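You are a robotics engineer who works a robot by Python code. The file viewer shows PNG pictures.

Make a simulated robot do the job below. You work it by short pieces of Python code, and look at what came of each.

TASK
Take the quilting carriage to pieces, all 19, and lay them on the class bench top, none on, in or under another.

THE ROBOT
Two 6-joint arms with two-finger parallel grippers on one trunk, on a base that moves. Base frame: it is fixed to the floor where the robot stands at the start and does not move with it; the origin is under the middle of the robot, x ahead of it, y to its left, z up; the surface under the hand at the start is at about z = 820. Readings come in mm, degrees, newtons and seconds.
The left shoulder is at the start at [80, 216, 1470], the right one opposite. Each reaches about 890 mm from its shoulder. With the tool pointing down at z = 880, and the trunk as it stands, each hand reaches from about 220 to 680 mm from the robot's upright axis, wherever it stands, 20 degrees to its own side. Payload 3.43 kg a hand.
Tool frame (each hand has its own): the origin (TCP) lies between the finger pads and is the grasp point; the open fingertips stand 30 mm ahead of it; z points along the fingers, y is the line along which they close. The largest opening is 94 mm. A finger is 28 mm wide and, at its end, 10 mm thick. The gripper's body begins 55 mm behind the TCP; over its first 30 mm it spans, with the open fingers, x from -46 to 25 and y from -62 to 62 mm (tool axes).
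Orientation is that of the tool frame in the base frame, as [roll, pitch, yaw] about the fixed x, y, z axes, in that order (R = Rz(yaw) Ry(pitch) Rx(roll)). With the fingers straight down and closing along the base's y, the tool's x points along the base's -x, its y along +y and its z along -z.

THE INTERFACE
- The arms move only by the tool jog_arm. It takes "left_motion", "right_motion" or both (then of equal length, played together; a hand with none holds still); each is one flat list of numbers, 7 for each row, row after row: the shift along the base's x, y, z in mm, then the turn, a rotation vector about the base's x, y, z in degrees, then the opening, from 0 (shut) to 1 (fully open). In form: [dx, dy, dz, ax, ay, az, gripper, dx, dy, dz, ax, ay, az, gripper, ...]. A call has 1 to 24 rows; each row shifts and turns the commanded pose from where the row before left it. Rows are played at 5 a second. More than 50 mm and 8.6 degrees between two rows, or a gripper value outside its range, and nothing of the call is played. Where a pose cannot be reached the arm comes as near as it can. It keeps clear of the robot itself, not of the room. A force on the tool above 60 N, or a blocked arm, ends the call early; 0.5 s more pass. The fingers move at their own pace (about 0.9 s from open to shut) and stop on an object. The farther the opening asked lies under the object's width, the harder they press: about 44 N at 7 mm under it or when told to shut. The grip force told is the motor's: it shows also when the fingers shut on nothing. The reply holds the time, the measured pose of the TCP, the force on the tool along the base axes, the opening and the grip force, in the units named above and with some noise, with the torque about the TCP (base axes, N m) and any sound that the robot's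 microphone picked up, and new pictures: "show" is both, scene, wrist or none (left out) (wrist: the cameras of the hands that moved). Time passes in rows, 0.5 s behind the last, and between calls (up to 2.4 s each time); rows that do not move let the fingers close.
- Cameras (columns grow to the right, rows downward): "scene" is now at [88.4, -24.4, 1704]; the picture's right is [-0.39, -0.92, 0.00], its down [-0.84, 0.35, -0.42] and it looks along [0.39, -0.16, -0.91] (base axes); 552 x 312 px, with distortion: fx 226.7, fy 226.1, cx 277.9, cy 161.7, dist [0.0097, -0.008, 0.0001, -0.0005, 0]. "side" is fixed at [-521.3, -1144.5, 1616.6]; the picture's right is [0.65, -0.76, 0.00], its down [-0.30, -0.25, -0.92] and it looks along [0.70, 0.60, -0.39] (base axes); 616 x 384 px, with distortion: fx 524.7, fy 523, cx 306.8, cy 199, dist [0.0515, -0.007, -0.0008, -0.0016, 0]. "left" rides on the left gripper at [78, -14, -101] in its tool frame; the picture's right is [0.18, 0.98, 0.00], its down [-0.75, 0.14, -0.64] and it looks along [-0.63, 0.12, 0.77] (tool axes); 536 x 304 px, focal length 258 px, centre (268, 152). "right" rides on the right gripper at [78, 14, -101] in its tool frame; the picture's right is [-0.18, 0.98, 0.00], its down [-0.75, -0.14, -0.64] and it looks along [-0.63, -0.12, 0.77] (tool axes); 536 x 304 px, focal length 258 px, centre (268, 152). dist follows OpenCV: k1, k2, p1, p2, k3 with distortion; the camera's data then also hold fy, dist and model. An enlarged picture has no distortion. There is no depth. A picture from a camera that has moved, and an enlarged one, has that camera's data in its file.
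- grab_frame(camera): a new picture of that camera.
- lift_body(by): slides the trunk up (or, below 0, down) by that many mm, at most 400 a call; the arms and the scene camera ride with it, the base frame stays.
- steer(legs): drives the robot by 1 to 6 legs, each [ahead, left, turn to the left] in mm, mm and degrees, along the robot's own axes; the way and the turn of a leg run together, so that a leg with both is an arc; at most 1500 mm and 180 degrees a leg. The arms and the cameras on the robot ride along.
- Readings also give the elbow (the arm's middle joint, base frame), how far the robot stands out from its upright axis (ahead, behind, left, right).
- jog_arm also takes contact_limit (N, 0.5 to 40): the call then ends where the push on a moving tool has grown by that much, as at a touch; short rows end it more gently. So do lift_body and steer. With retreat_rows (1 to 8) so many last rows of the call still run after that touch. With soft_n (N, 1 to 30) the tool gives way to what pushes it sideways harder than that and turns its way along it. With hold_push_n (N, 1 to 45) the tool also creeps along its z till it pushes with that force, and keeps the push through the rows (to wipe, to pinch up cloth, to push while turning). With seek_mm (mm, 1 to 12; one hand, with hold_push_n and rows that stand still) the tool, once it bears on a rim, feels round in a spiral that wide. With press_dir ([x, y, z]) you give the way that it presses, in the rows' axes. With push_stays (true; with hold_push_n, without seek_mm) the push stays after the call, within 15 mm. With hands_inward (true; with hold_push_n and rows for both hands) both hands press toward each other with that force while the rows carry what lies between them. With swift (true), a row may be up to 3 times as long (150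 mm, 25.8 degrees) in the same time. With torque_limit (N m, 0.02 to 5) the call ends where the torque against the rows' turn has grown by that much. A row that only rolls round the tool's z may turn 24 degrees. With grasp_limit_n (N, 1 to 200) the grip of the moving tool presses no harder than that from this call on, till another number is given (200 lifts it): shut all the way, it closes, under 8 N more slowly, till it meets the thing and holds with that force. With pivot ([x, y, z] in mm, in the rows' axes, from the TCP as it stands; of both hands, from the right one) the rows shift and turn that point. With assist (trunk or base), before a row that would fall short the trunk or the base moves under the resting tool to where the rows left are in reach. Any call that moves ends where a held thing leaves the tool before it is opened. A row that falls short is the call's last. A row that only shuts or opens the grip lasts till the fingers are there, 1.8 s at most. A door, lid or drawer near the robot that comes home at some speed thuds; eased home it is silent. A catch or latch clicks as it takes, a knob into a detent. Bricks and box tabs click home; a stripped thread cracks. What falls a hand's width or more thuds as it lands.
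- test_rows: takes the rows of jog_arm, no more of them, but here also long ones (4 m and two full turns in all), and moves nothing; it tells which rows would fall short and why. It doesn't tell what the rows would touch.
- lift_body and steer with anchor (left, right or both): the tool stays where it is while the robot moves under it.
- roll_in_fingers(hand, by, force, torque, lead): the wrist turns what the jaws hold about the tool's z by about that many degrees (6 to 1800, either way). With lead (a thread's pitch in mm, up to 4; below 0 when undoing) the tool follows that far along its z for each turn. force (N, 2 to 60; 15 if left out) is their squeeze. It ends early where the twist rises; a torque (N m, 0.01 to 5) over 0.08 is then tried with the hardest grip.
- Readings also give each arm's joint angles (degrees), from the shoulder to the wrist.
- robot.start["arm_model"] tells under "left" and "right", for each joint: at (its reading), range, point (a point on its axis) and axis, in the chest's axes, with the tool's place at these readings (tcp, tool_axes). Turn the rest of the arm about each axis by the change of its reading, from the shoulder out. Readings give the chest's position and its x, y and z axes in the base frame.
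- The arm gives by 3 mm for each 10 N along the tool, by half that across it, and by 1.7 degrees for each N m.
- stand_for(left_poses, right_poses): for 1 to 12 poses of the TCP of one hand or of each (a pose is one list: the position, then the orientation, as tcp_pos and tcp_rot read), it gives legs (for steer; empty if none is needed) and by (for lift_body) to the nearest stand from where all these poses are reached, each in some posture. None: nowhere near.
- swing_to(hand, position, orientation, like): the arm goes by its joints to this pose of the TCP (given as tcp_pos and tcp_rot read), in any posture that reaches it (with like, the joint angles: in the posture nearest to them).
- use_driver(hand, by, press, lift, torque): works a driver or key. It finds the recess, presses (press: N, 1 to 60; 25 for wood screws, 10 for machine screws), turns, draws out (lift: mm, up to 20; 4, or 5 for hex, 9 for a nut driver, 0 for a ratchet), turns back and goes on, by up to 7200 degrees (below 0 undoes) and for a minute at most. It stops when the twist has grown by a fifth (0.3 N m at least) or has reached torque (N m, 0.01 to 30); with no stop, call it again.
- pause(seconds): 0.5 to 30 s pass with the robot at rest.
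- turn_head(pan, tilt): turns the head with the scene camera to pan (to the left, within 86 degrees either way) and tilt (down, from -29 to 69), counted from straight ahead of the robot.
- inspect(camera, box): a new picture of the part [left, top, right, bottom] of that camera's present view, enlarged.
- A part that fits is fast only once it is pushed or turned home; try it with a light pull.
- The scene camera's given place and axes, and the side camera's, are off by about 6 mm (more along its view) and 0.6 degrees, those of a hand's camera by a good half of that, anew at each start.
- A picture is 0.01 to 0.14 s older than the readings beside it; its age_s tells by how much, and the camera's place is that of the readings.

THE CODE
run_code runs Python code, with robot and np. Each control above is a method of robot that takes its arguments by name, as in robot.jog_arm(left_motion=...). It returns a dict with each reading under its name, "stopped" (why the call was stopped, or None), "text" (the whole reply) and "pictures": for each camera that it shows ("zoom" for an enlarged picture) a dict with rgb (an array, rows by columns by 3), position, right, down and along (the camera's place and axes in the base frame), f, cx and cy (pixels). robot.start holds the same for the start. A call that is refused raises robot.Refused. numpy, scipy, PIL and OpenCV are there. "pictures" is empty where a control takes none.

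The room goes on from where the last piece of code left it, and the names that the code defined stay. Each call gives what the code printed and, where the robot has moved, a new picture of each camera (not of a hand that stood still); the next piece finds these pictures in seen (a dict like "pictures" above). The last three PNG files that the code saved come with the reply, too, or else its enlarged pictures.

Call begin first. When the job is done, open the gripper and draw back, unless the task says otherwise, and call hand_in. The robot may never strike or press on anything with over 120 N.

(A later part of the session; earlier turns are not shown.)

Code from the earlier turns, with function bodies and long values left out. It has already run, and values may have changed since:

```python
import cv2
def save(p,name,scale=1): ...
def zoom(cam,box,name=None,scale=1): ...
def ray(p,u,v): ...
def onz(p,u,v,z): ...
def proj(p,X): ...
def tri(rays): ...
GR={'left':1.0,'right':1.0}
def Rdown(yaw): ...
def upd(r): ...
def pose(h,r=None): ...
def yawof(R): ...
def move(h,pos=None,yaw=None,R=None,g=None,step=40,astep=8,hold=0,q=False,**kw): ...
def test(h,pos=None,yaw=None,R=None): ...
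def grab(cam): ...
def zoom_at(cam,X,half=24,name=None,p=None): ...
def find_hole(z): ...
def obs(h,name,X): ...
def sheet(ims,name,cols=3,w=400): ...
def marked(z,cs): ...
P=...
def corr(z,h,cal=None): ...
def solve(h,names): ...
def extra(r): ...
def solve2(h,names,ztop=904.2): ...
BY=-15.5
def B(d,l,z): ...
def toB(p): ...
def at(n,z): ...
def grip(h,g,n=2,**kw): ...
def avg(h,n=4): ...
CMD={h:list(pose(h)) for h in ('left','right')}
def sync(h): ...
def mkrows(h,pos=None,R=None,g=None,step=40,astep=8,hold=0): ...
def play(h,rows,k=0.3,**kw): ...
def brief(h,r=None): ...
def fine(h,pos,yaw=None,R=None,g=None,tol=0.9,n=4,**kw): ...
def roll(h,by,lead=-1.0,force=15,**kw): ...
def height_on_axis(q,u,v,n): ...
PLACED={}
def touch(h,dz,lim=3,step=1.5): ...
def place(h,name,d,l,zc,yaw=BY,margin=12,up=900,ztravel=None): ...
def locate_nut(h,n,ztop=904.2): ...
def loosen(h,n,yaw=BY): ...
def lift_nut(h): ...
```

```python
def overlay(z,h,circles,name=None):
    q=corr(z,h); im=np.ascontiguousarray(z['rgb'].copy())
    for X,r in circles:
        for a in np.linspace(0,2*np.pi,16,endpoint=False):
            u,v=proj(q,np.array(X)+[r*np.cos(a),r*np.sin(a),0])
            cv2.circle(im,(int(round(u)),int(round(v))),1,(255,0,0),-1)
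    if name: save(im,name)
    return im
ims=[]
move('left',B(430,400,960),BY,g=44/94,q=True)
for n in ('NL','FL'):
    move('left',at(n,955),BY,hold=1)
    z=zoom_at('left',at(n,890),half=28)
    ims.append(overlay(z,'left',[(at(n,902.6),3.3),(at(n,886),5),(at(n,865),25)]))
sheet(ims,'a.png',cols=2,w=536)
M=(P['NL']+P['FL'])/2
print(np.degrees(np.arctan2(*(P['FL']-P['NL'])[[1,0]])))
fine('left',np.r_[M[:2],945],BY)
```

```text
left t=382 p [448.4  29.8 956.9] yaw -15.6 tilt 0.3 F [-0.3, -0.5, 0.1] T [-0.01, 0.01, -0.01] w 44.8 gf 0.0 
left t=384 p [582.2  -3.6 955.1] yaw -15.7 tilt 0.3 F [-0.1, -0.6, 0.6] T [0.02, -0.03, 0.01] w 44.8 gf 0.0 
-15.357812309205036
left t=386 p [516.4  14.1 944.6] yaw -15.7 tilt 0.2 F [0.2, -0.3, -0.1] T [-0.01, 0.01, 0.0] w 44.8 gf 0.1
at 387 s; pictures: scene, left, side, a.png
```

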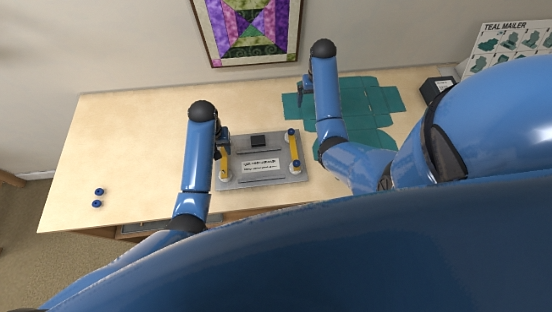

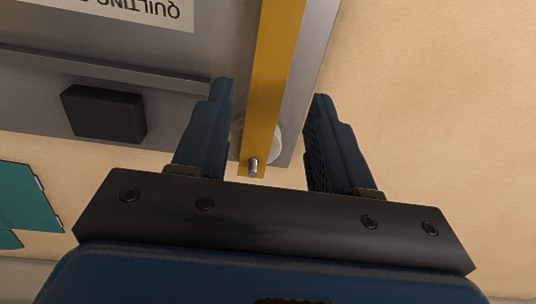

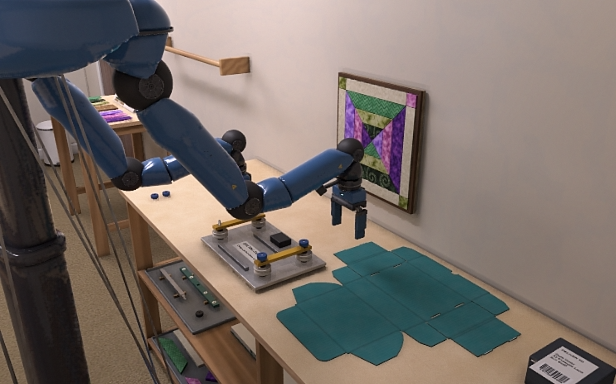

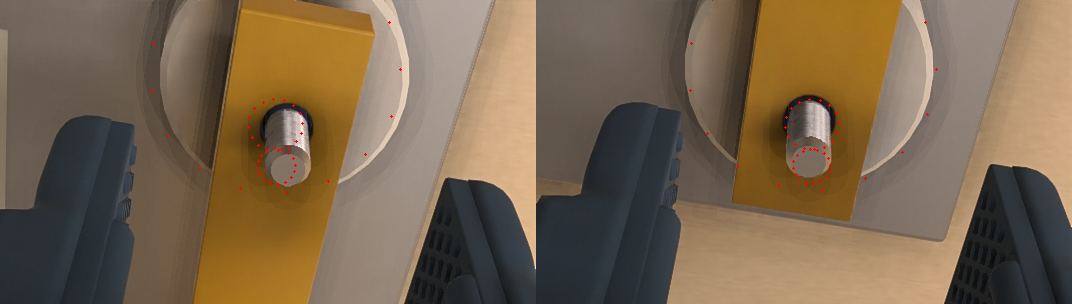

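```python
def rectify(z,h,X,half=15,s=10):
    q=corr(z,h); n=int(2*half*s)
    g=(np.arange(n)-(n-1)/2)/s
    Y,Xx=np.meshgrid(-g,-g)   # rows: -x ; cols: -y  (seen from above, x up, y left)
    pts=np.stack([X[0]+Xx,X[1]+Y,np.full_like(Y,X[2])],-1)-q['position']
    zz=pts@q['along']; u=q['cx']+q['f']*(pts@q['right'])/zz; v=q['cy']+q['f']*(pts@q['down'])/zz
    return cv2.remap(z['rgb'],u.astype(np.float32),v.astype(np.float32),cv2.INTER_CUBIC)
def fit_circle(im,r,s=10,search=5,cap=None):
    f=cv2.GaussianBlur(im.astype(np.float32),(0,0),1.2)
    gx=cv2.Sobel(f,cv2.CV_32F,1,0)/8; gy=cv2.Sobel(f,cv2.CV_32F,0,1)/8
    n=im.shape[0]; c=(n-1)/2
    off=np.arange(-search*s,search*s+1,1.0); U,V=np.meshgrid(c+off,c+off)
    sc=np.zeros_like(U)
    for a in np.linspace(0,2*np.pi,48,endpoint=False):
        G=np.sqrt(((gx*np.cos(a)+gy*np.sin(a))**2).sum(-1)); G=np.minimum(G,cap or 5)
        sc+=cv2.remap(G,(U+r*s*np.cos(a)).astype(np.float32),(V+r*s*np.sin(a)).astype(np.float32),cv2.INTER_LINEAR)
    i,j=np.unravel_index(sc.argmax(),sc.shape)
    return np.array([-off[i]/s,-off[j]/s]),sc.max()/48,(U[i,j],V[i,j])
def stud(h,n,ims=None,zt=902.6):
    z=zoom_at(h,at(n,zt),half=18)
    im=rectify(z,h,at(n,zt),half=12)
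    best=max((fit_circle(im,r)+(r,) for r in (2.9,3.05,3.2,3.35)),key=lambda t:t[1])
    e,sc,c,r=best
    im=np.ascontiguousarray(im); cv2.circle(im,(int(c[0]),int(c[1])),int(r*10),(255,0,0),1); cv2.drawMarker(im,(120,120),(0,255,0),cv2.MARKER_CROSS,10,1)
    if ims is not None: ims.append(im)
    print(n,'offset',e,'score %.1f r %.2f'%(sc,r))
    return P[n][:2]+e
ims=[]
for n in ('NL','FL'):
    for yw in (BY,BY+45,BY-45):
        move('left',at(n,955),yw,hold=2,q=True); stud('left',n,ims)
sheet(ims,'a.png',cols=3,w=300)
```

```text
NL offset [-0.4  2.5] score 4.9 r 2.90
NL offset [1.  1.4] score 4.8 r 3.05
NL offset [ 1.7 -0.1] score 4.6 r 3.05
FL offset [ 0.6 -0.6] score 4.7 r 3.05
FL offset [0.7 0.4] score 4.8 r 3.05
FL offset [ 0.5 -0.9] score 4.9 r 3.05
at 399 s; pictures: scene, left, side, a.png
```

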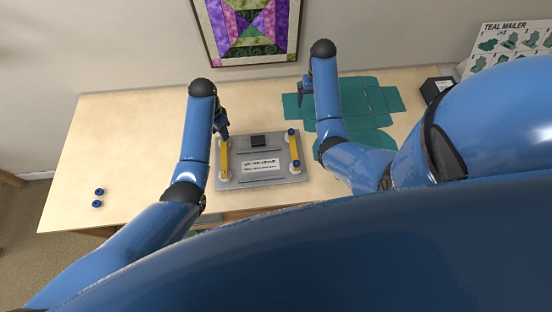

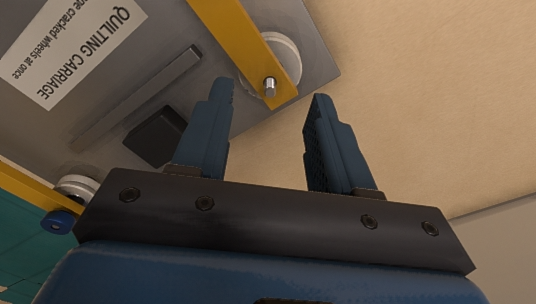

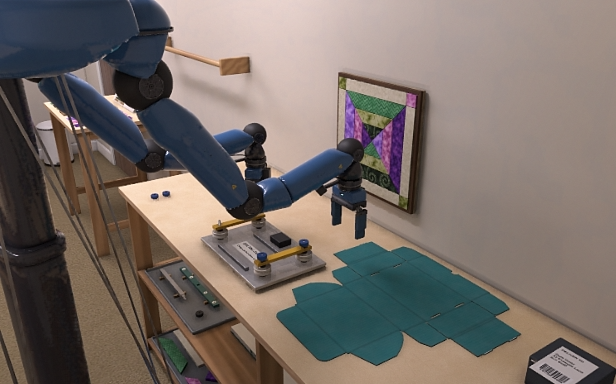

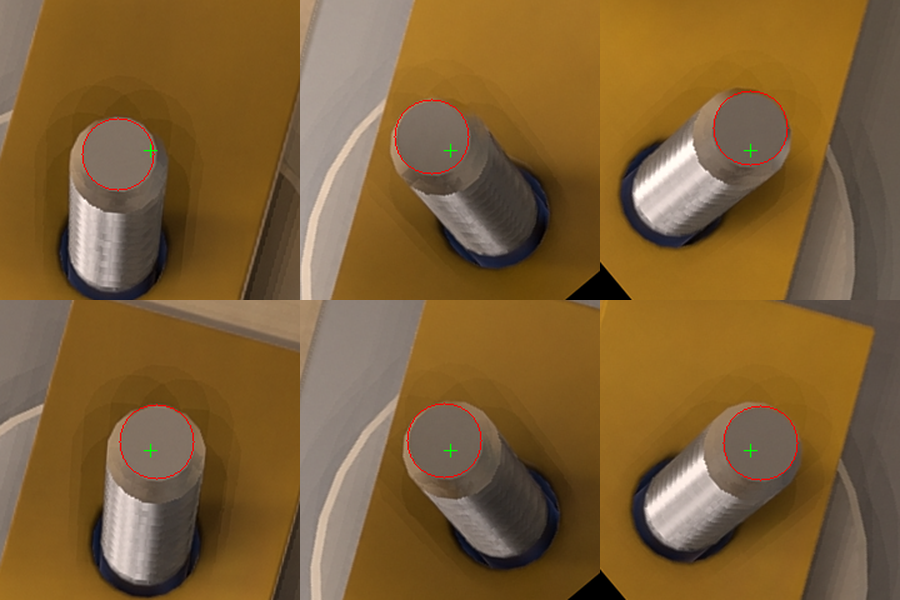

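```python
P['NL'][:2]+=[0.1,1.0]; P['FL'][:2]+=[-0.1,-0.2]
def take_bar(h,a,b):
    M=(P[a]+P[b])/2; yw=np.degrees(np.arctan2(*(P[b]-P[a])[[1,0]]))
    move(h,np.r_[M[:2],950],yw,g=44/94,q=True)
    fine(h,np.r_[M[:2],925],yw)
    r=fine(h,np.r_[M[:2],904],yw,step=10,contact_limit=8)
    if r['stopped']: return False
    r=grip(h,0,n=5,grasp_limit_n=25)
    if not 15<r[h+'_grip_width']<30: return False
    r=play(h,[[0,0,2.5,0,0,0,0]]*12,contact_limit=8); brief(h)
    if r['stopped']: return False
    r=play(h,[[0,0,10,0,0,0,0]]*2,contact_limit=8); brief(h)
    return not r['stopped']
ok=take_bar('left','NL','FL'); print(ok)
ps=grab('side'); zs=zoom('side',[200,195,280,245],'b.png',1.5)
```

```text
left t=403 p [515.   14.4 924.3] yaw -16.0 tilt 0.2 F [-0.6, 0.1, 0.6] T [-0.02, -0.01, -0.01] w 44.8 gf 0.1 
left t=405 p [516.   14.8 903.9] yaw -15.8 tilt 0.4 F [1.1, -0.4, -0.8] T [0.01, -0.02, -0.02] w 44.8 gf 0.1 
left t=407 p [515.2  13.7 903.7] yaw -15.7 tilt 0.4 F [-1.4, -2.6, -0.2] T [0.0, 0.0, -0.01] w 23.4 gf 22.1 
left t=410 p [515.5  15.  934.1] yaw -15.7 tilt 0.3 F [-0.2, 0.0, -0.9] T [0.02, 0.01, 0.04] w 23.4 gf 21.4 
left t=411 p [516.2  15.2 954.5] yaw -15.7 tilt 0.3 F [0.6, 0.1, -1.2] T [0.0, 0.0, 0.0] w 23.4 gf 21.8 
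True
at 411 s; pictures: scene, left, side, b.png
```

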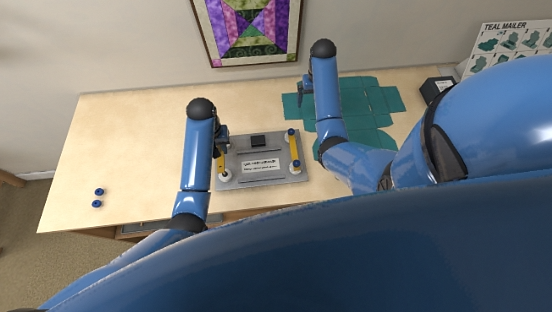

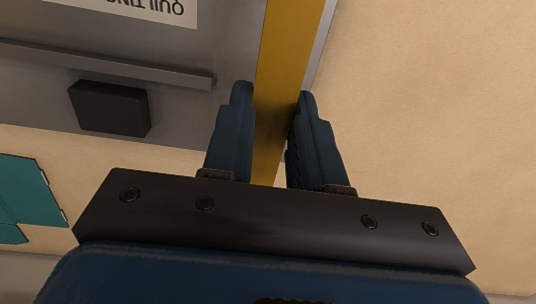

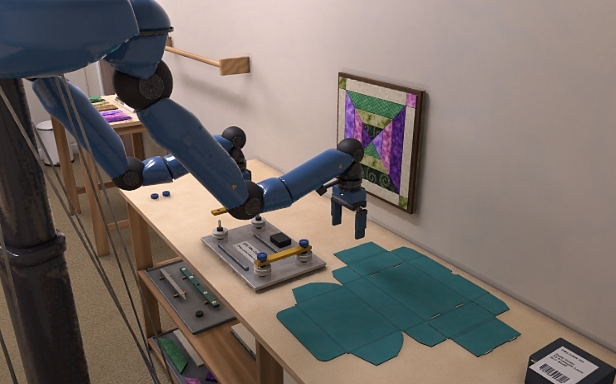

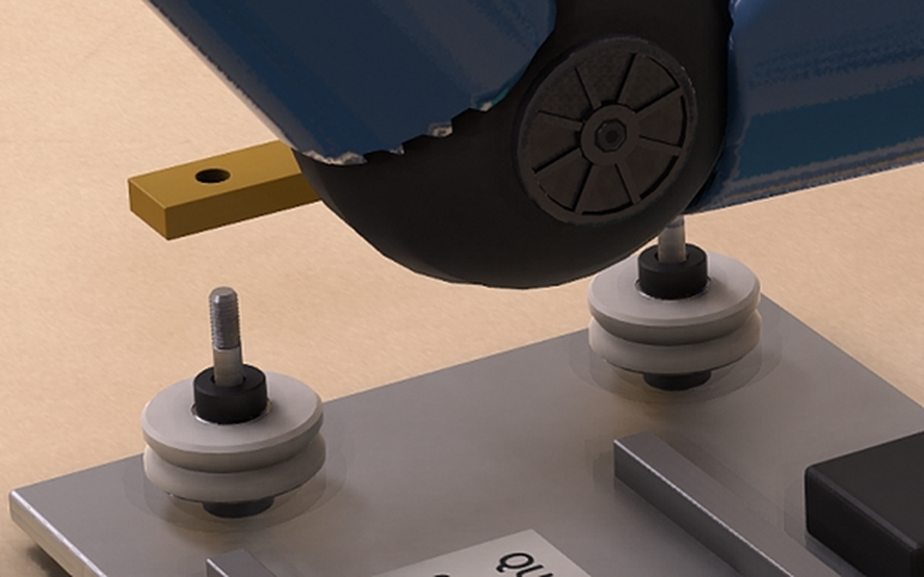

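```python
move('left',B(470,300,955),BY,step=30,q=True)
place('left','bar1',470,440,851,ztravel=920,up=930)
z=zoom_at('left',B(470,440,825),half=90,name='b.png')
move('left',B(430,300,960),BY,g=44/94,q=True)
move('left',at('NL',955),BY,hold=1)
z=zoom_at('left',at('NL',875),half=32)
overlay(z,'left',[(at('NL',904),3.05),(at('NL',877),10),(at('NL',865),25)],'a.png');
```

```text
left t=415 p [569.8 297.1 861.5] yaw -15.6 tilt 0.0 F [-0.6, 0.2, -0.3] T [-0.03, 0.0, -0.02] w 23.4 gf 21.6 
   >> stopped in row 13 (left hand): the force on the tool changed by as much as was asked; the commanded pose now lies on the row's line, as far along as the tool got
left t=418 p [569.8 298.4 850.4] yaw -15.6 tilt 0.1 F [-0.6, -1.0, -1.0] T [-0.04, -0.01, 0.02] w 23.4 gf 22.0 STOP
left t=419 p [569.6 299.1 850.4] yaw -15.6 tilt 0.1 F [0.3, -0.1, -0.7] T [0.03, -0.02, 0.0] w 35.5 gf 0.1 
left t=421 p [568.8 299.3 930.6] yaw -15.6 tilt 0.1 F [0.2, -0.5, 0.7] T [-0.03, -0.06, -0.06] w 35.5 gf 0.1 
left t=424 p [450.1  34.9 956.9] yaw -15.6 tilt 0.1 F [-0.6, 0.3, 0.0] T [-0.01, 0.01, -0.01] w 44.5 gf 0.1
at 424 s; pictures: scene, left, side, b.png, a.png
```

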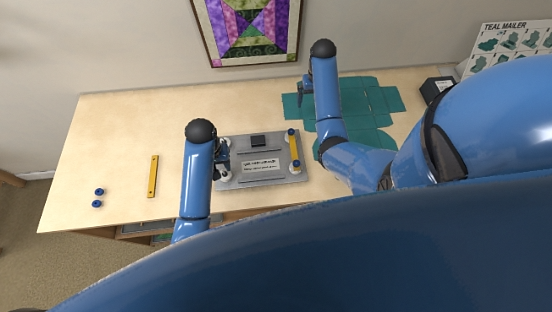

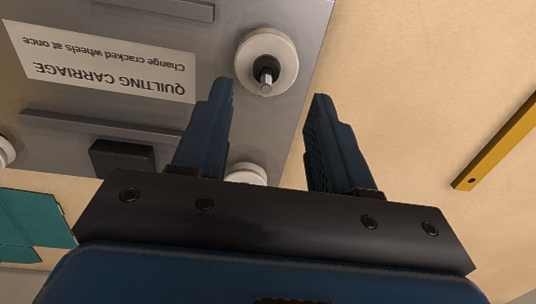

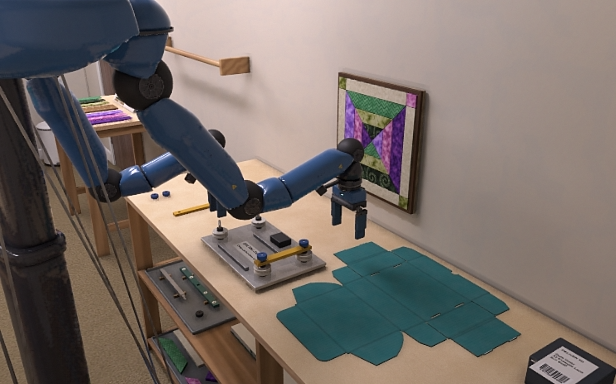

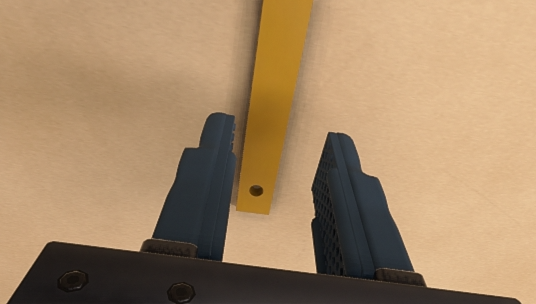

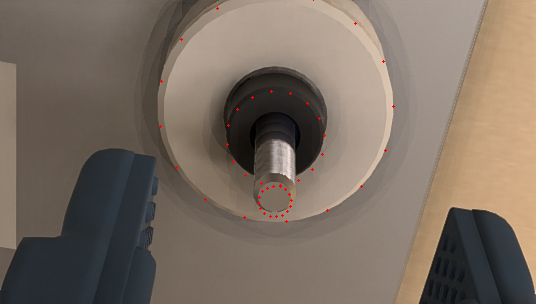

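```python
def take(h,n,zbot,wopen,wexp,yaw=BY,feel=False,above=1.5,force=18):
    # zbot: height of the part's underside
    move(h,at(n,952),yaw,g=wopen/94,hold=1,q=True)
    fine(h,at(n,938),yaw,tol=1.2)
    if feel:
        r=fine(h,at(n,zbot+30+7),yaw,step=5,contact_limit=6)
        if r['stopped']: return False
        r=touch(h,12,lim=3,step=1)
        if not r['stopped']: print('no touch'); return False
        zt=pose(h)[0][2]; print('floor at',zt-30.4)
        if abs(zt-30.4-zbot)>4: return False
        r=fine(h,at(n,zt+above),yaw,tol=1.0)
    else:
        r=fine(h,at(n,zbot+30.4+above),yaw,step=5,contact_limit=6,tol=1.0)
    if r['stopped']: return False
    r=grip(h,0,n=5,grasp_limit_n=force)
    if abs(r[h+'_grip_width']-wexp)>3: print('odd width'); return False
    return pull(h,zbot,wexp)
def pull(h,zbot,wexp):
    dz=904+8-zbot; n=int(np.ceil(dz/3.5))
    r=play(h,[[0,0,dz/n,0,0,0,0]]*n,contact_limit=8); brief(h)
    if r['stopped']: return False
    p=CMD[h][0].copy(); p[2]=958
    r=move(h,p,contact_limit=8)
    return (not r['stopped']) and abs(r[h+'_grip_width']-wexp)<3
ok=take('left','NL',865,34,19.5,feel=True); print(ok)
z=zoom_at('left',pose('left')[0]-[0,0,30],half=45,name='a.png')
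```

```text
left t=425 p [448.1  34.3 937.7] yaw -15.6 tilt 0.1 F [0.7, -0.4, 0.4] T [0.01, 0.0, 0.0] w 34.5 gf 0.1 
left t=429 p [449.5  33.4 903. ] yaw -15.3 tilt 0.4 F [0.3, -0.3, 0.3] T [-0.02, 0.01, 0.02] w 34.5 gf 0.1 
   >> stopped in row 7 (left hand): the force on the tool changed by as much as was asked; the commanded pose now lies on the row's line, as far along as the tool got
left t=431 p [448.7  33.  897.6] yaw -15.3 tilt 0.4 F [0.0, 0.8, 0.4] T [0.02, 0.01, -0.01] w 34.7 gf 0.1 STOP
floor at 867.2
left t=433 p [448.1  32.8 900. ] yaw -15.6 tilt 0.1 F [0.8, 0.8, -0.6] T [0.01, -0.02, 0.0] w 34.5 gf 0.2 
left t=435 p [447.4  32.6 899.2] yaw -15.6 tilt 0.1 F [1.3, -1.0, 1.6] T [-0.05, -0.01, 0.02] w 19.4 gf 15.5 
left t=438 p [448.3  34.3 946.8] yaw -15.6 tilt 0.1 F [-0.1, -0.2, -0.1] T [0.0, -0.02, 0.01] w 19.4 gf 15.8 
left t=439 p [449.9  33.6 958.4] yaw -15.6 tilt 0.1 F [-0.2, 0.4, -0.8] T [0.02, -0.04, 0.03] w 19.4 gf 15.7 
True
at 439 s; pictures: scene, left, side, a.png
```

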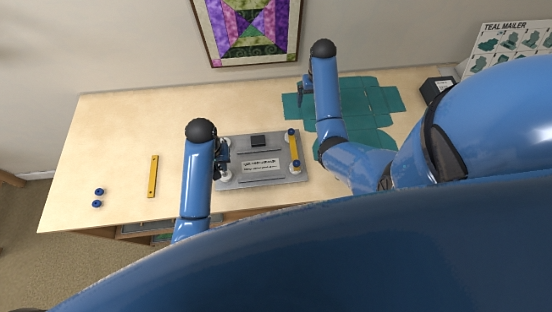

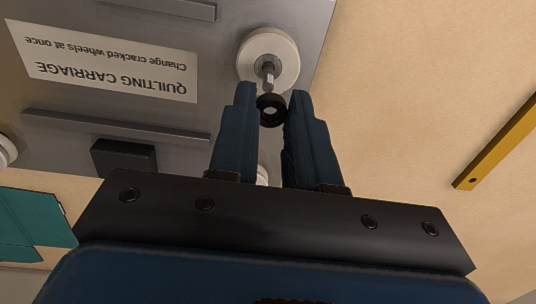

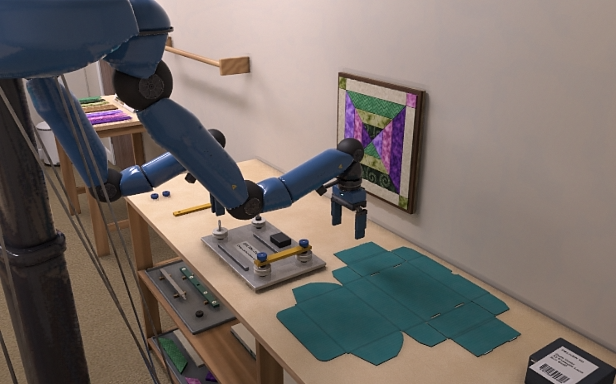

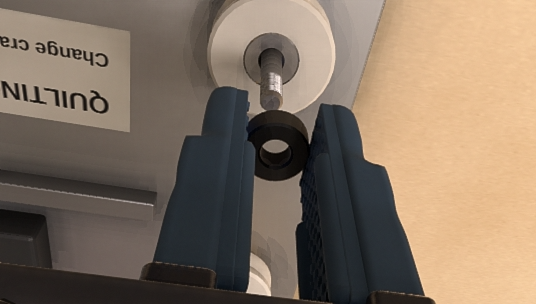

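```python
def carry_place(h,name,d,l,zc=852):
    p=toB(CMD[h][0])
    move(h,B(min(p[0],500),270,958),BY,step=35,q=True)
    r=place(h,name,d,l,zc,ztravel=915,up=915)
    return name in PLACED
def back(h,g):
    move(h,B(450,290,955),BY,g=g,q=True)
ims=[]
if carry_place('left','sp1',470,570):
    ims.append(grab('left')['rgb'])
    back('left',34/94)
    if take('left','FL',867,34,19.5,feel=True):
        ims.append(grab('left')['rgb'])
        carry_place('left','sp2',425,570)
sheet(ims,'a.png',cols=2,w=536)
```

```text
left t=444 p [602.3 423.  863.8] yaw -15.6 tilt 0.1 F [0.4, -0.6, 0.4] T [0.0, -0.02, 0.01] w 19.4 gf 15.6 
   >> stopped in row 13 (left hand): the force on the tool changed by as much as was asked; the commanded pose now lies on the row's line, as far along as the tool got
left t=448 p [604.1 423.1 851.7] yaw -15.6 tilt 0.1 F [-0.2, 0.3, 1.7] T [0.02, -0.01, -0.03] w 19.4 gf 15.9 STOP
left t=449 p [603.2 424.3 850.8] yaw -15.6 tilt 0.1 F [-0.9, -0.2, -0.6] T [0.03, -0.01, -0.02] w 31.3 gf 0.0 
left t=451 p [605.4 421.1 914.6] yaw -15.6 tilt 0.1 F [0.8, -0.6, -0.2] T [0.0, -0.04, 0.01] w 31.3 gf 0.1 
left t=456 p [582.3  -5.2 938. ] yaw -15.0 tilt 0.2 F [0.2, 0.9, -0.8] T [-0.02, 0.0, -0.02] w 34.4 gf 0.0 
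left t=459 p [582.1  -4.5 904.1] yaw -15.6 tilt 0.2 F [-0.4, -1.3, 0.2] T [-0.01, -0.03, 0.0] w 34.4 gf 0.1 
   >> stopped in row 10 (left hand): the force on the tool changed by as much as was asked; the commanded pose now lies on the row's line, as far along as the tool got
left t=461 p [582.8  -3.3 897.8] yaw -15.6 tilt 0.1 F [-0.2, -0.3, 1.0] T [0.03, -0.02, -0.03] w 34.4 gf 0.1 STOP
floor at 867.4
left t=462 p [583.6  -4.5 899. ] yaw -15.7 tilt 0.4 F [-0.1, -0.7, -0.2] T [-0.01, 0.0, -0.02] w 34.4 gf 0.1 
left t=464 p [583.6  -4.5 899.3] yaw -15.7 tilt 0.4 F [-0.5, -0.4, -0.4] T [0.01, 0.0, 0.0] w 19.1 gf 15.8 
left t=467 p [581.7  -6.9 944.9] yaw -15.7 tilt 0.4 F [-0.4, -0.1, -0.1] T [0.0, -0.01, -0.01] w 19.1 gf 15.7 
left t=468 p [583.   -5.6 958.3] yaw -15.7 tilt 0.4 F [0.3, -0.4, 0.8] T [-0.03, 0.01, 0.01] w 19.1 gf 15.8 
left t=473 p [562.5 435.8 863.8] yaw -15.5 tilt 0.3 F [-0.5, -0.3, -0.1] T [-0.02, 0.0, -0.02] w 19.1 gf 16.0 
   >> stopped in row 14 (left hand): the force on the tool changed by as much as was asked; the commanded pose now lies on the row's line, as far along as the tool got
left t=476 p [562.9 435.3 850.4] yaw -15.5 tilt 0.3 F [0.5, -0.8, 1.9] T [-0.02, 0.0, -0.02] w 19.1 gf 15.8 STOP
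left t=478 p [562.3 435.9 850.4] yaw -15.5 tilt 0.2 F [-0.2, 0.1, 0.7] T [-0.02, 0.02, 0.0] w 31.2 gf 0.1 
left t=480 p [561.7 436.1 914.3] yaw -15.5 tilt 0.3 F [-0.9, -0.1, 0.0] T [0.01, 0.0, -0.02] w 31.2 gf 0.0
at 480 s; pictures: scene, left, side, a.png
```

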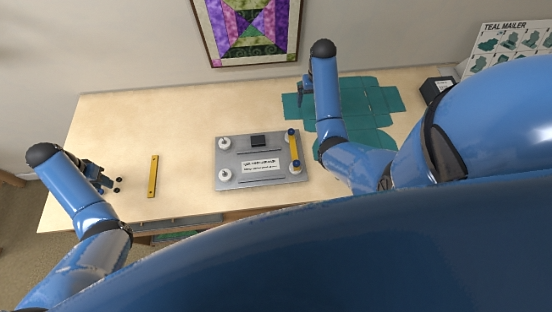

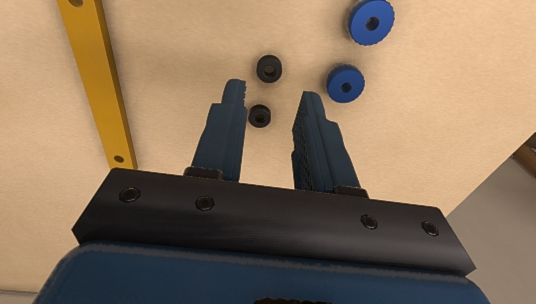

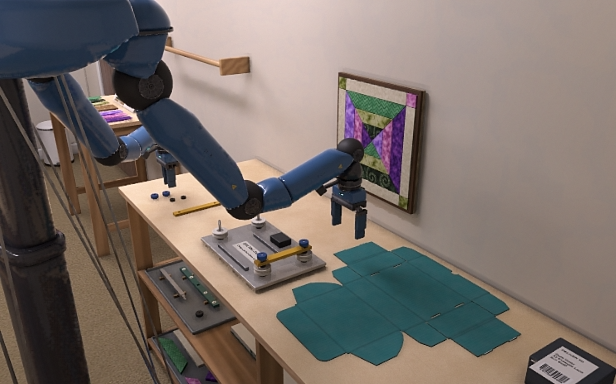

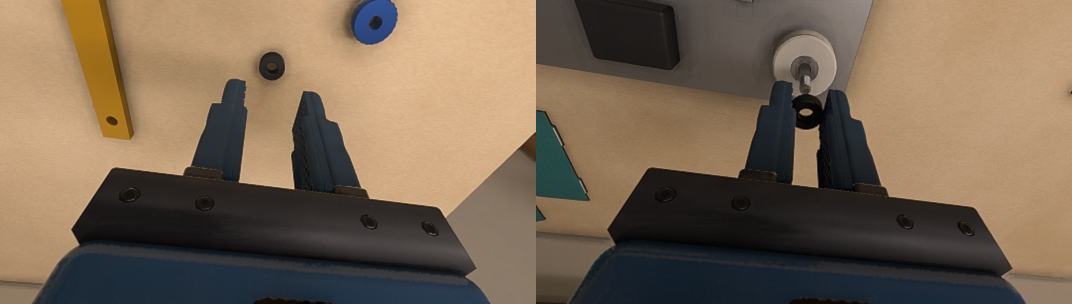

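```python
back('left',66/94)
ok=take('left','NL',850.5,66,49.5,yaw=BY+90,above=1.0); print(ok)
z=zoom_at('left',pose('left')[0]-[0,0,40],half=55,name='a.png')
ps=grab('side'); zs=zoom('side',[185,195,275,252],'b.png',1.5)
```

```text
left t=486 p [448.2  33.1 937.4] yaw 74.8 tilt 0.0 F [-0.1, 0.1, -0.8] T [0.0, -0.05, 0.01] w 66.0 gf 0.0 
left t=489 p [447.7  33.2 881.1] yaw 74.2 tilt 0.2 F [0.5, 0.4, -0.6] T [0.01, -0.01, -0.02] w 66.0 gf 0.0 
left t=491 p [449.4  33.  881.5] yaw 74.2 tilt 0.3 F [4.7, -2.6, -0.2] T [0.02, -0.03, 0.01] w 49.2 gf 16.7 
left t=495 p [449.6  34.9 942.9] yaw 74.2 tilt 0.1 F [0.1, -0.7, -0.1] T [0.01, 0.01, 0.0] w 49.2 gf 17.0 
left t=496 p [447.5  34.4 959.2] yaw 74.2 tilt 0.1 F [0.2, 0.6, -1.4] T [-0.02, -0.04, -0.01] w 49.2 gf 16.8 
True
at 496 s; pictures: scene, left, side, a.png, b.png
```

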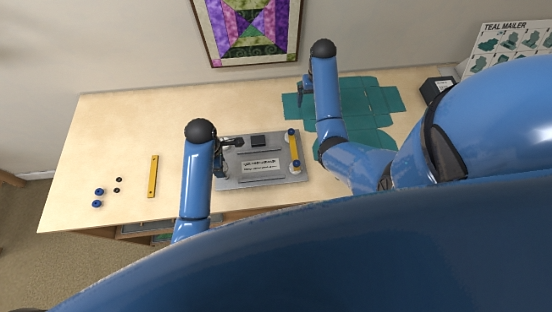

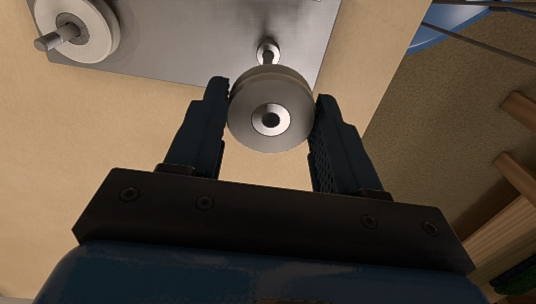

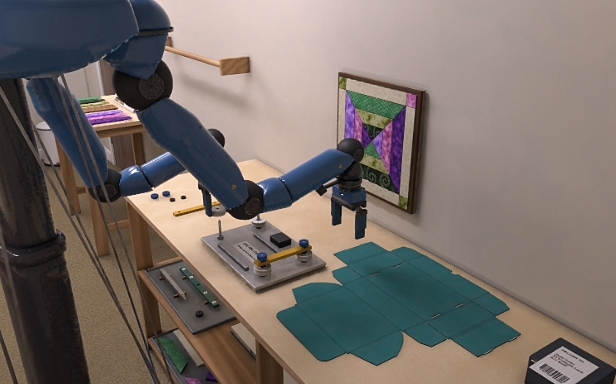

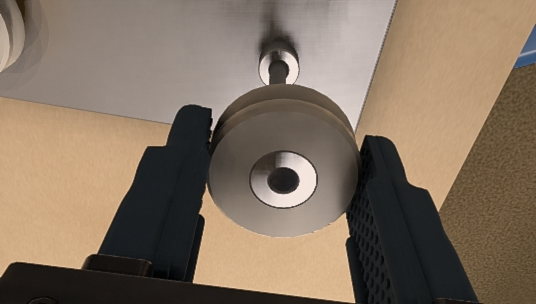

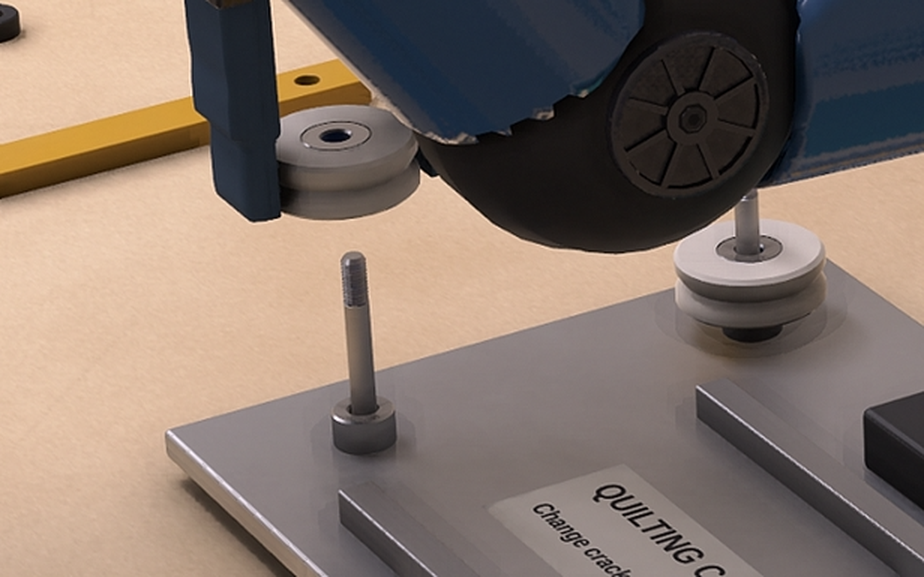

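```python
ims=[]
if carry_place('left','wh1',452,505):
    ims.append(grab('left')['rgb'])
    back('left',66/94)
    if take('left','FL',850.5,66,49.5,yaw=BY+90,above=1.0):
        ims.append(grab('left')['rgb'])
        carry_place('left','wh2',385,505)
sheet(ims,'a.png',cols=2,w=536)
```

```text
left t=502 p [570.9 366.2 863.2] yaw -15.4 tilt 0.2 F [0.2, 0.2, -0.5] T [0.02, -0.05, 0.0] w 49.2 gf 16.8 
   >> stopped in row 13 (left hand): the force on the tool changed by as much as was asked; the commanded pose now lies on the row's line, as far along as the tool got
left t=506 p [569.5 366.7 851. ] yaw -15.4 tilt 0.2 F [0.6, 0.5, 0.2] T [-0.01, -0.03, 0.01] w 49.2 gf 16.8 STOP
left t=507 p [569.5 366.6 850.9] yaw -15.4 tilt 0.2 F [-0.1, 0.6, -1.1] T [0.0, -0.03, -0.01] w 61.5 gf 0.1 
left t=509 p [570.  364.9 916.6] yaw -15.4 tilt 0.2 F [0.0, 0.0, 0.0] T [-0.01, -0.02, 0.02] w 61.5 gf 0.0 
left t=514 p [582.4  -3.9 938.3] yaw 74.6 tilt 0.3 F [-0.3, 0.4, 0.9] T [0.02, -0.02, -0.01] w 66.1 gf 0.0 
left t=519 p [583.7  -5.2 881.1] yaw 74.5 tilt 0.2 F [0.8, 0.9, 0.0] T [0.0, 0.0, -0.02] w 66.1 gf 0.1 
left t=522 p [583.6  -4.5 882.1] yaw 74.4 tilt 0.3 F [2.3, -1.3, 0.5] T [0.01, -0.02, 0.02] w 49.3 gf 16.2 
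left t=526 p [582.9  -4.9 943.6] yaw 74.4 tilt 0.3 F [0.3, -0.3, -1.0] T [0.01, -0.01, -0.05] w 49.3 gf 16.6 
left t=527 p [583.   -4.  959.5] yaw 74.4 tilt 0.3 F [0.3, 0.4, -0.8] T [-0.02, -0.02, -0.01] w 49.3 gf 16.5 
left t=533 p [505.9 383.6 863.8] yaw -15.9 tilt 0.1 F [-0.7, 0.3, 0.1] T [-0.03, 0.01, -0.01] w 49.3 gf 16.3 
   >> stopped in row 13 (left hand): the force on the tool changed by as much as was asked; the commanded pose now lies on the row's line, as far along as the tool got
left t=536 p [506.2 385.3 852.8] yaw -15.4 tilt 0.1 F [-0.6, 0.2, -0.4] T [0.0, 0.0, 0.02] w 49.3 gf 16.2 STOP
left t=537 p [506.1 385.  852.6] yaw -15.4 tilt 0.1 F [-0.6, 0.0, -0.5] T [0.0, 0.01, 0.02] w 61.4 gf 0.1 
left t=539 p [507.1 382.4 915.4] yaw -15.4 tilt 0.1 F [0.8, -1.1, 0.5] T [-0.01, 0.03, -0.02] w 61.4 gf 0.1
at 539 s; pictures: scene, left, side, a.png
```

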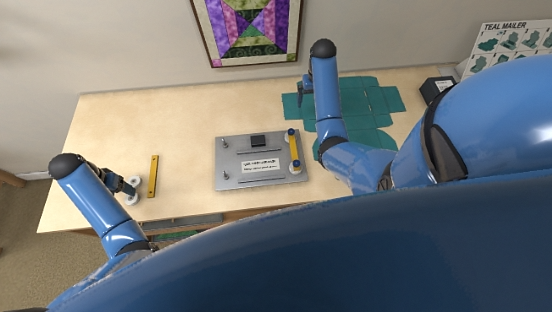

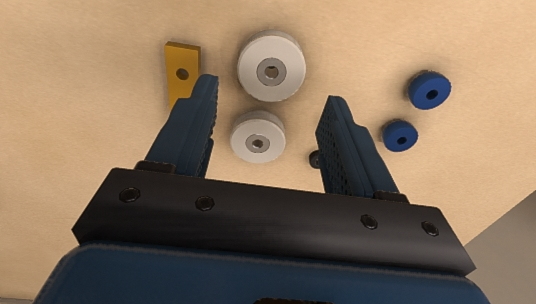

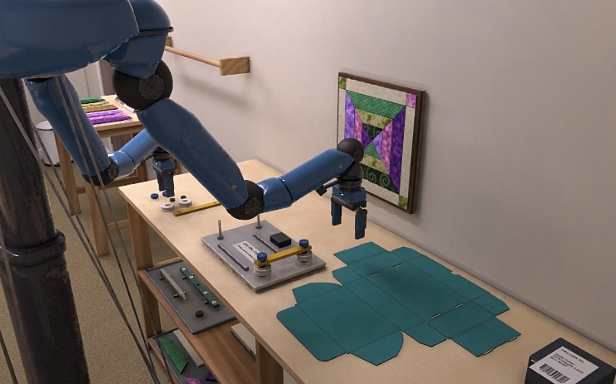

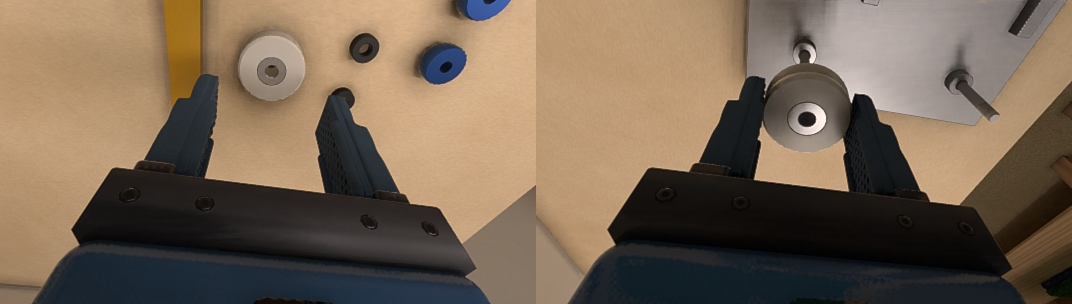

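```python
back('left',34/94)
ok=take('left','NL',838.5,34,19.5,feel=True); print(ok)
z=zoom_at('left',pose('left')[0]-[0,0,50],half=55,name='a.png')
ps=grab('side'); zs=zoom('side',[185,195,275,252],'b.png',1.5)
```

```text
left t=544 p [448.3  33.2 938. ] yaw -15.8 tilt 0.2 F [1.3, -0.1, 0.5] T [0.01, -0.03, -0.02] w 33.5 gf 0.0 
left t=547 p [447.5  33.4 875.1] yaw -15.2 tilt 0.0 F [-0.1, -0.4, 0.3] T [0.0, -0.03, 0.0] w 33.5 gf 0.0 
   >> stopped in row 10 (left hand): the force on the tool changed by as much as was asked; the commanded pose now lies on the row's line, as far along as the tool got
left t=550 p [447.3  33.4 868.8] yaw -15.2 tilt 0.0 F [0.1, -0.2, 1.3] T [-0.02, -0.03, 0.0] w 33.5 gf 0.1 STOP
floor at 838.4
left t=551 p [448.6  33.6 870.3] yaw -15.7 tilt 0.2 F [0.0, 0.1, -0.3] T [0.02, 0.02, -0.03] w 33.5 gf 0.1 
left t=553 p [448.8  32.  870.6] yaw -15.8 tilt 0.2 F [-1.2, -1.7, 1.2] T [-0.01, 0.05, 0.0] w 19.2 gf 15.6 
left t=558 p [449.1  34.8 944.3] yaw -15.7 tilt 0.1 F [-0.3, 0.4, 0.5] T [-0.01, -0.01, 0.01] w 19.2 gf 15.9 
left t=559 p [449.1  32.4 958.3] yaw -15.8 tilt 0.3 F [-0.3, 0.8, 1.5] T [-0.01, 0.01, -0.01] w 19.2 gf 15.3 
True
at 559 s; pictures: scene, left, side, a.png, b.png
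```

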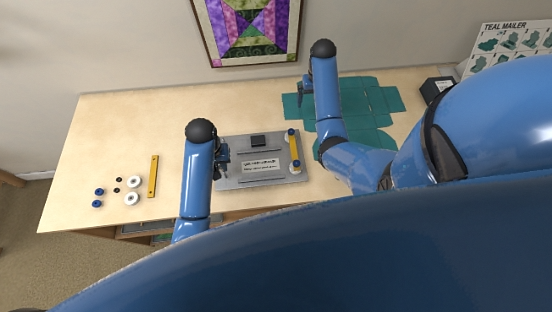

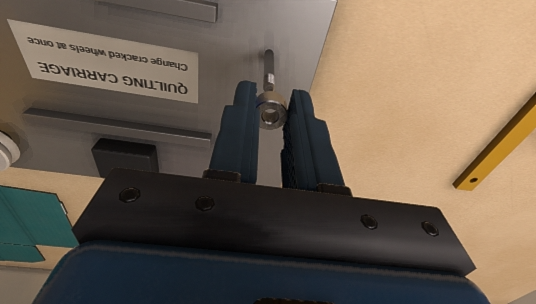

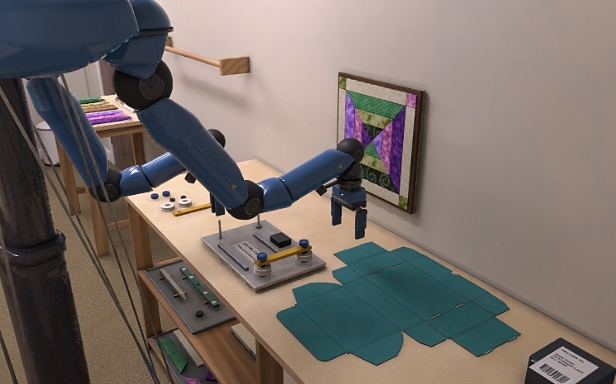

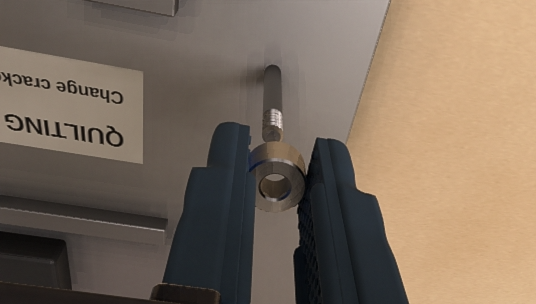

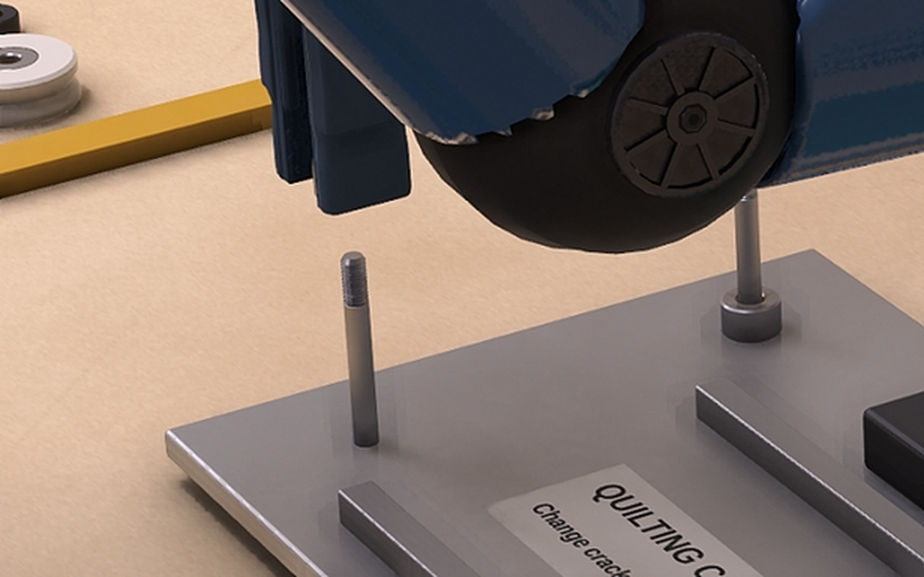

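```python
ims=[]
if carry_place('left','sp3',510,505):
    ims.append(grab('left')['rgb'])
    back('left',34/94)
    if take('left','FL',838.5,34,19.5,feel=True):
        ims.append(grab('left')['rgb'])
        carry_place('left','sp4',380,572)
sheet(ims,'a.png',cols=2,w=536)
```

```text
left t=563 p [626.1 351.6 864.2] yaw -15.4 tilt 0.2 F [-0.5, -0.6, 0.1] T [0.0, 0.03, -0.02] w 19.2 gf 15.4 
   >> stopped in row 12 (left hand): the force on the tool changed by as much as was asked; the commanded pose now lies on the row's line, as far along as the tool got
left t=566 p [627.1 350.2 852.1] yaw -15.4 tilt 0.2 F [-1.1, 0.3, 1.0] T [0.04, 0.03, -0.03] w 19.2 gf 15.9 STOP
left t=568 p [625.4 350.8 851.9] yaw -15.4 tilt 0.2 F [0.6, -0.5, 0.1] T [0.02, 0.02, -0.01] w 31.4 gf 0.2 
left t=570 p [626.3 350.8 913.3] yaw -15.4 tilt 0.2 F [0.6, 0.3, -0.2] T [0.03, -0.01, -0.02] w 31.4 gf 0.0 
left t=574 p [582.9  -4.7 938.8] yaw -15.4 tilt 0.2 F [-0.2, -0.1, 0.0] T [-0.02, -0.01, 0.03] w 33.9 gf 0.1 
left t=578 p [582.6  -5.1 875.3] yaw -15.3 tilt 0.4 F [0.1, -0.5, 0.5] T [-0.03, -0.02, -0.01] w 33.9 gf 0.1 
   >> stopped in row 11 (left hand): the force on the tool changed by as much as was asked; the commanded pose now lies on the row's line, as far along as the tool got
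left t=581 p [583.7  -6.  869.6] yaw -15.3 tilt 0.4 F [-0.4, 0.7, 1.2] T [0.01, 0.01, 0.0] w 33.9 gf 0.1 STOP
floor at 839.2
left t=583 p [582.3  -5.3 872.2] yaw -15.5 tilt 0.1 F [-0.2, 0.0, -0.6] T [0.02, -0.01, 0.02] w 33.9 gf 0.1 
left t=586 p [582.8  -5.5 872.7] yaw -15.5 tilt 0.1 F [-0.5, 0.7, 0.4] T [0.01, -0.02, 0.0] w 19.1 gf 16.1 
left t=590 p [582.5  -5.5 945.1] yaw -15.5 tilt 0.1 F [-0.6, 0.2, 1.0] T [-0.01, 0.0, -0.01] w 19.1 gf 15.5 
left t=591 p [582.6  -5.9 957.8] yaw -15.5 tilt 0.2 F [0.1, -0.1, -0.5] T [-0.01, -0.01, -0.03] w 19.1 gf 15.5 
left t=596 p [519.5 449.5 863.8] yaw -15.5 tilt 0.2 F [-0.1, -0.6, -0.9] T [0.01, 0.01, 0.0] w 19.1 gf 15.3 
   >> stopped in row 11 (left hand): the force on the tool changed by as much as was asked; the commanded pose now lies on the row's line, as far along as the tool got
left t=599 p [519.9 450.5 852.5] yaw -15.5 tilt 0.1 F [-1.1, 0.1, 1.0] T [-0.02, 0.01, -0.02] w 19.1 gf 15.6 STOP
left t=600 p [520.1 450.5 852.1] yaw -15.5 tilt 0.2 F [0.1, 0.1, -0.3] T [0.01, 0.02, -0.01] w 31.2 gf 0.0 
left t=602 p [520.6 451.1 915.8] yaw -15.5 tilt 0.1 F [-0.1, 0.7, -0.4] T [0.01, -0.03, -0.01] w 31.2 gf 0.0
at 602 s; pictures: scene, left, side, a.png
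```

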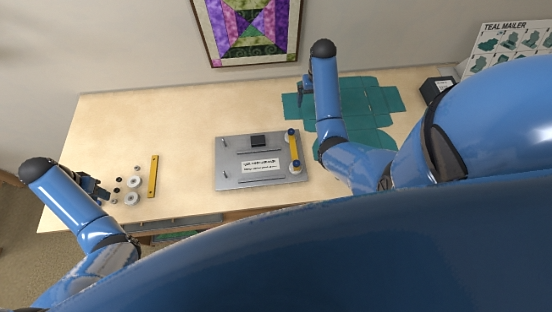

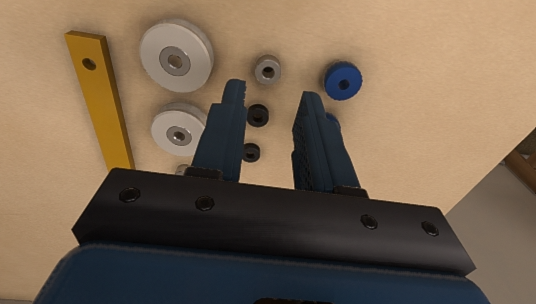

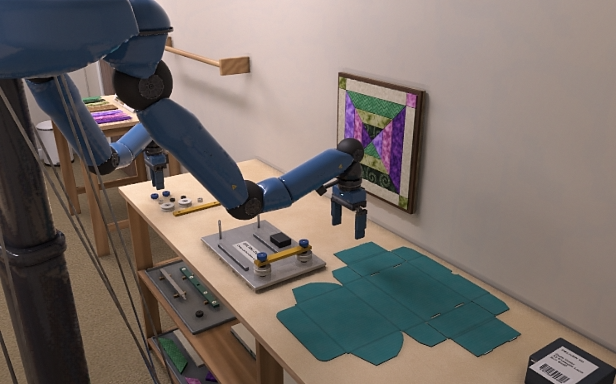

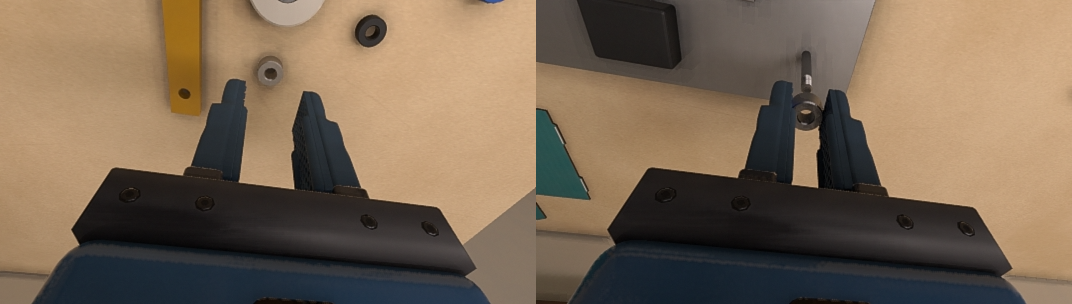

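```python
move('left',[520,451,975],BY,g=1)
r=upd(robot.turn_head(pan=75,tilt=55)); save(r['pictures']['scene'],'a.png',2)
pp=r['pictures']['scene']
for X in [(0,300,0),(0,650,0),(300,650,0),(-300,650,0),(0,1000,0)]: print(X,proj(pp,X))
print(r['stands out'])
r=upd(robot.turn_head(pan=-15,tilt=62))
```

```text
left t=603 p [521.1 452.6 973.6] yaw -15.5 tilt 0.4 F [0.1, -0.7, 0.2] T [0.0, -0.02, 0.0] w 93.6 gf 0.0 
(0, 300, 0) [261.57 281.37]
(0, 650, 0) [251.17 230.27]
(300, 650, 0) [289.96 220.11]
(-300, 650, 0) [210.26 240.98]
(0, 1000, 0) [242.92 189.73]
[619.0, 332.0, 516.0, 443.0]
at 607 s; pictures: scene, left, side, a.png
```

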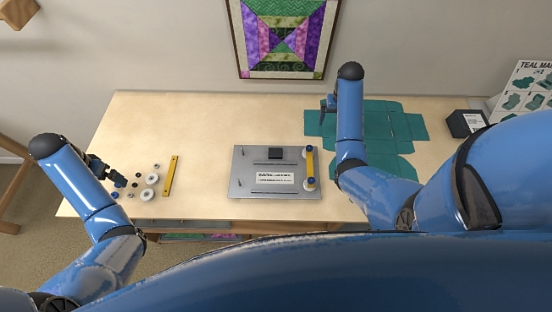

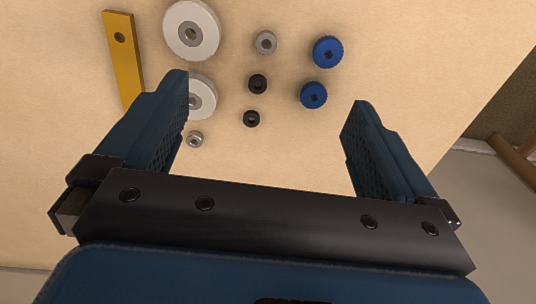

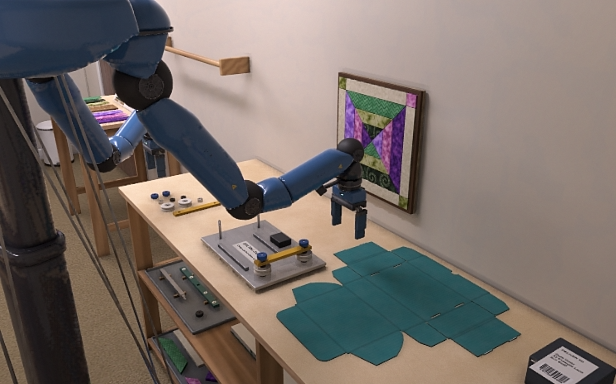

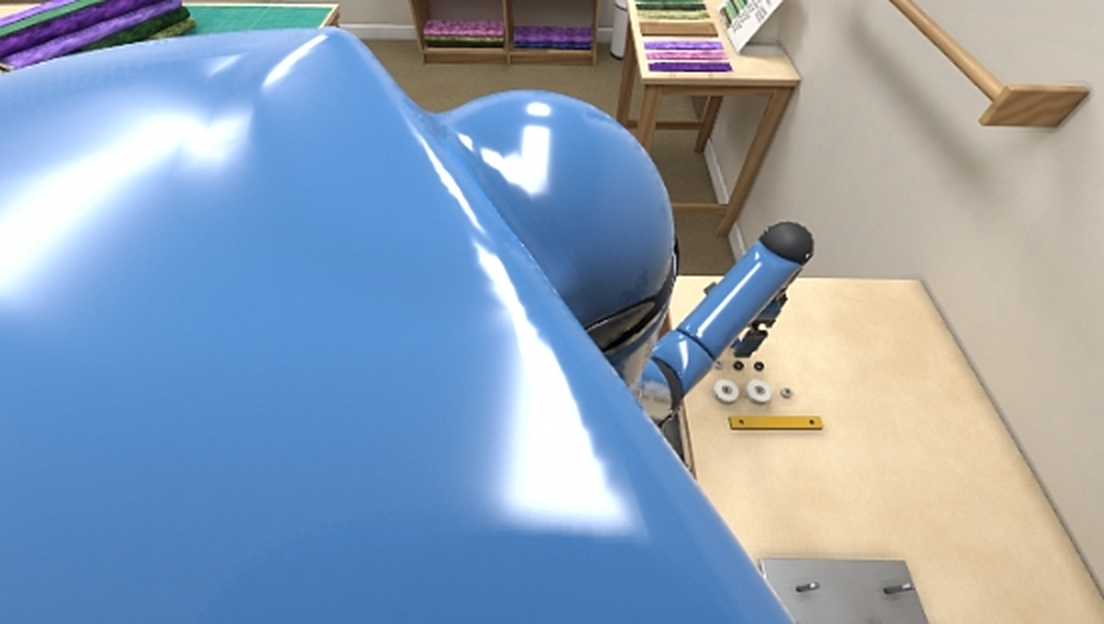

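```python
r=upd(robot.steer(legs=[[20,280,0]])); sync('left'); sync('right'); extra(r)
print(r['robot x, y, heading'],r['stopped']); brief('left'); brief('right')
for d,l,z in [(480,250,850),(565,315,850),(520,380,850),(385,380,850),(423,-121,960),(563,-121,868),(563,-121,960),(450,270,958)]:
    print(d,l,z,end=' '); test('right',B(d,l,z),BY)
```

```text
[21.5, 272.9, -0.7] None
left t=610 p [542.2 727.5 972.9] yaw -15.6 tilt 0.3 F [0.5, -0.4, 0.3] T [0.0, -0.04, 0.04] w 93.6 gf 0.0 
right t=610 p [ 588.1 -104.6  982.1] yaw -16.0 tilt 0.4 F [-0.7, 0.4, 0.2] T [0.0, 0.02, 0.03] w 94.0 gf 0.0 
480 250 850 every row is in reach
565 315 850 every row is in reach
520 380 850 every row is in reach
385 380 850 every row is in reach
423 -121 960 every row is in reach
563 -121 868 every row is in reach
563 -121 960 every row is in reach
450 270 958 every row is in reach
at 610 s; pictures: scene, right, left, side
```

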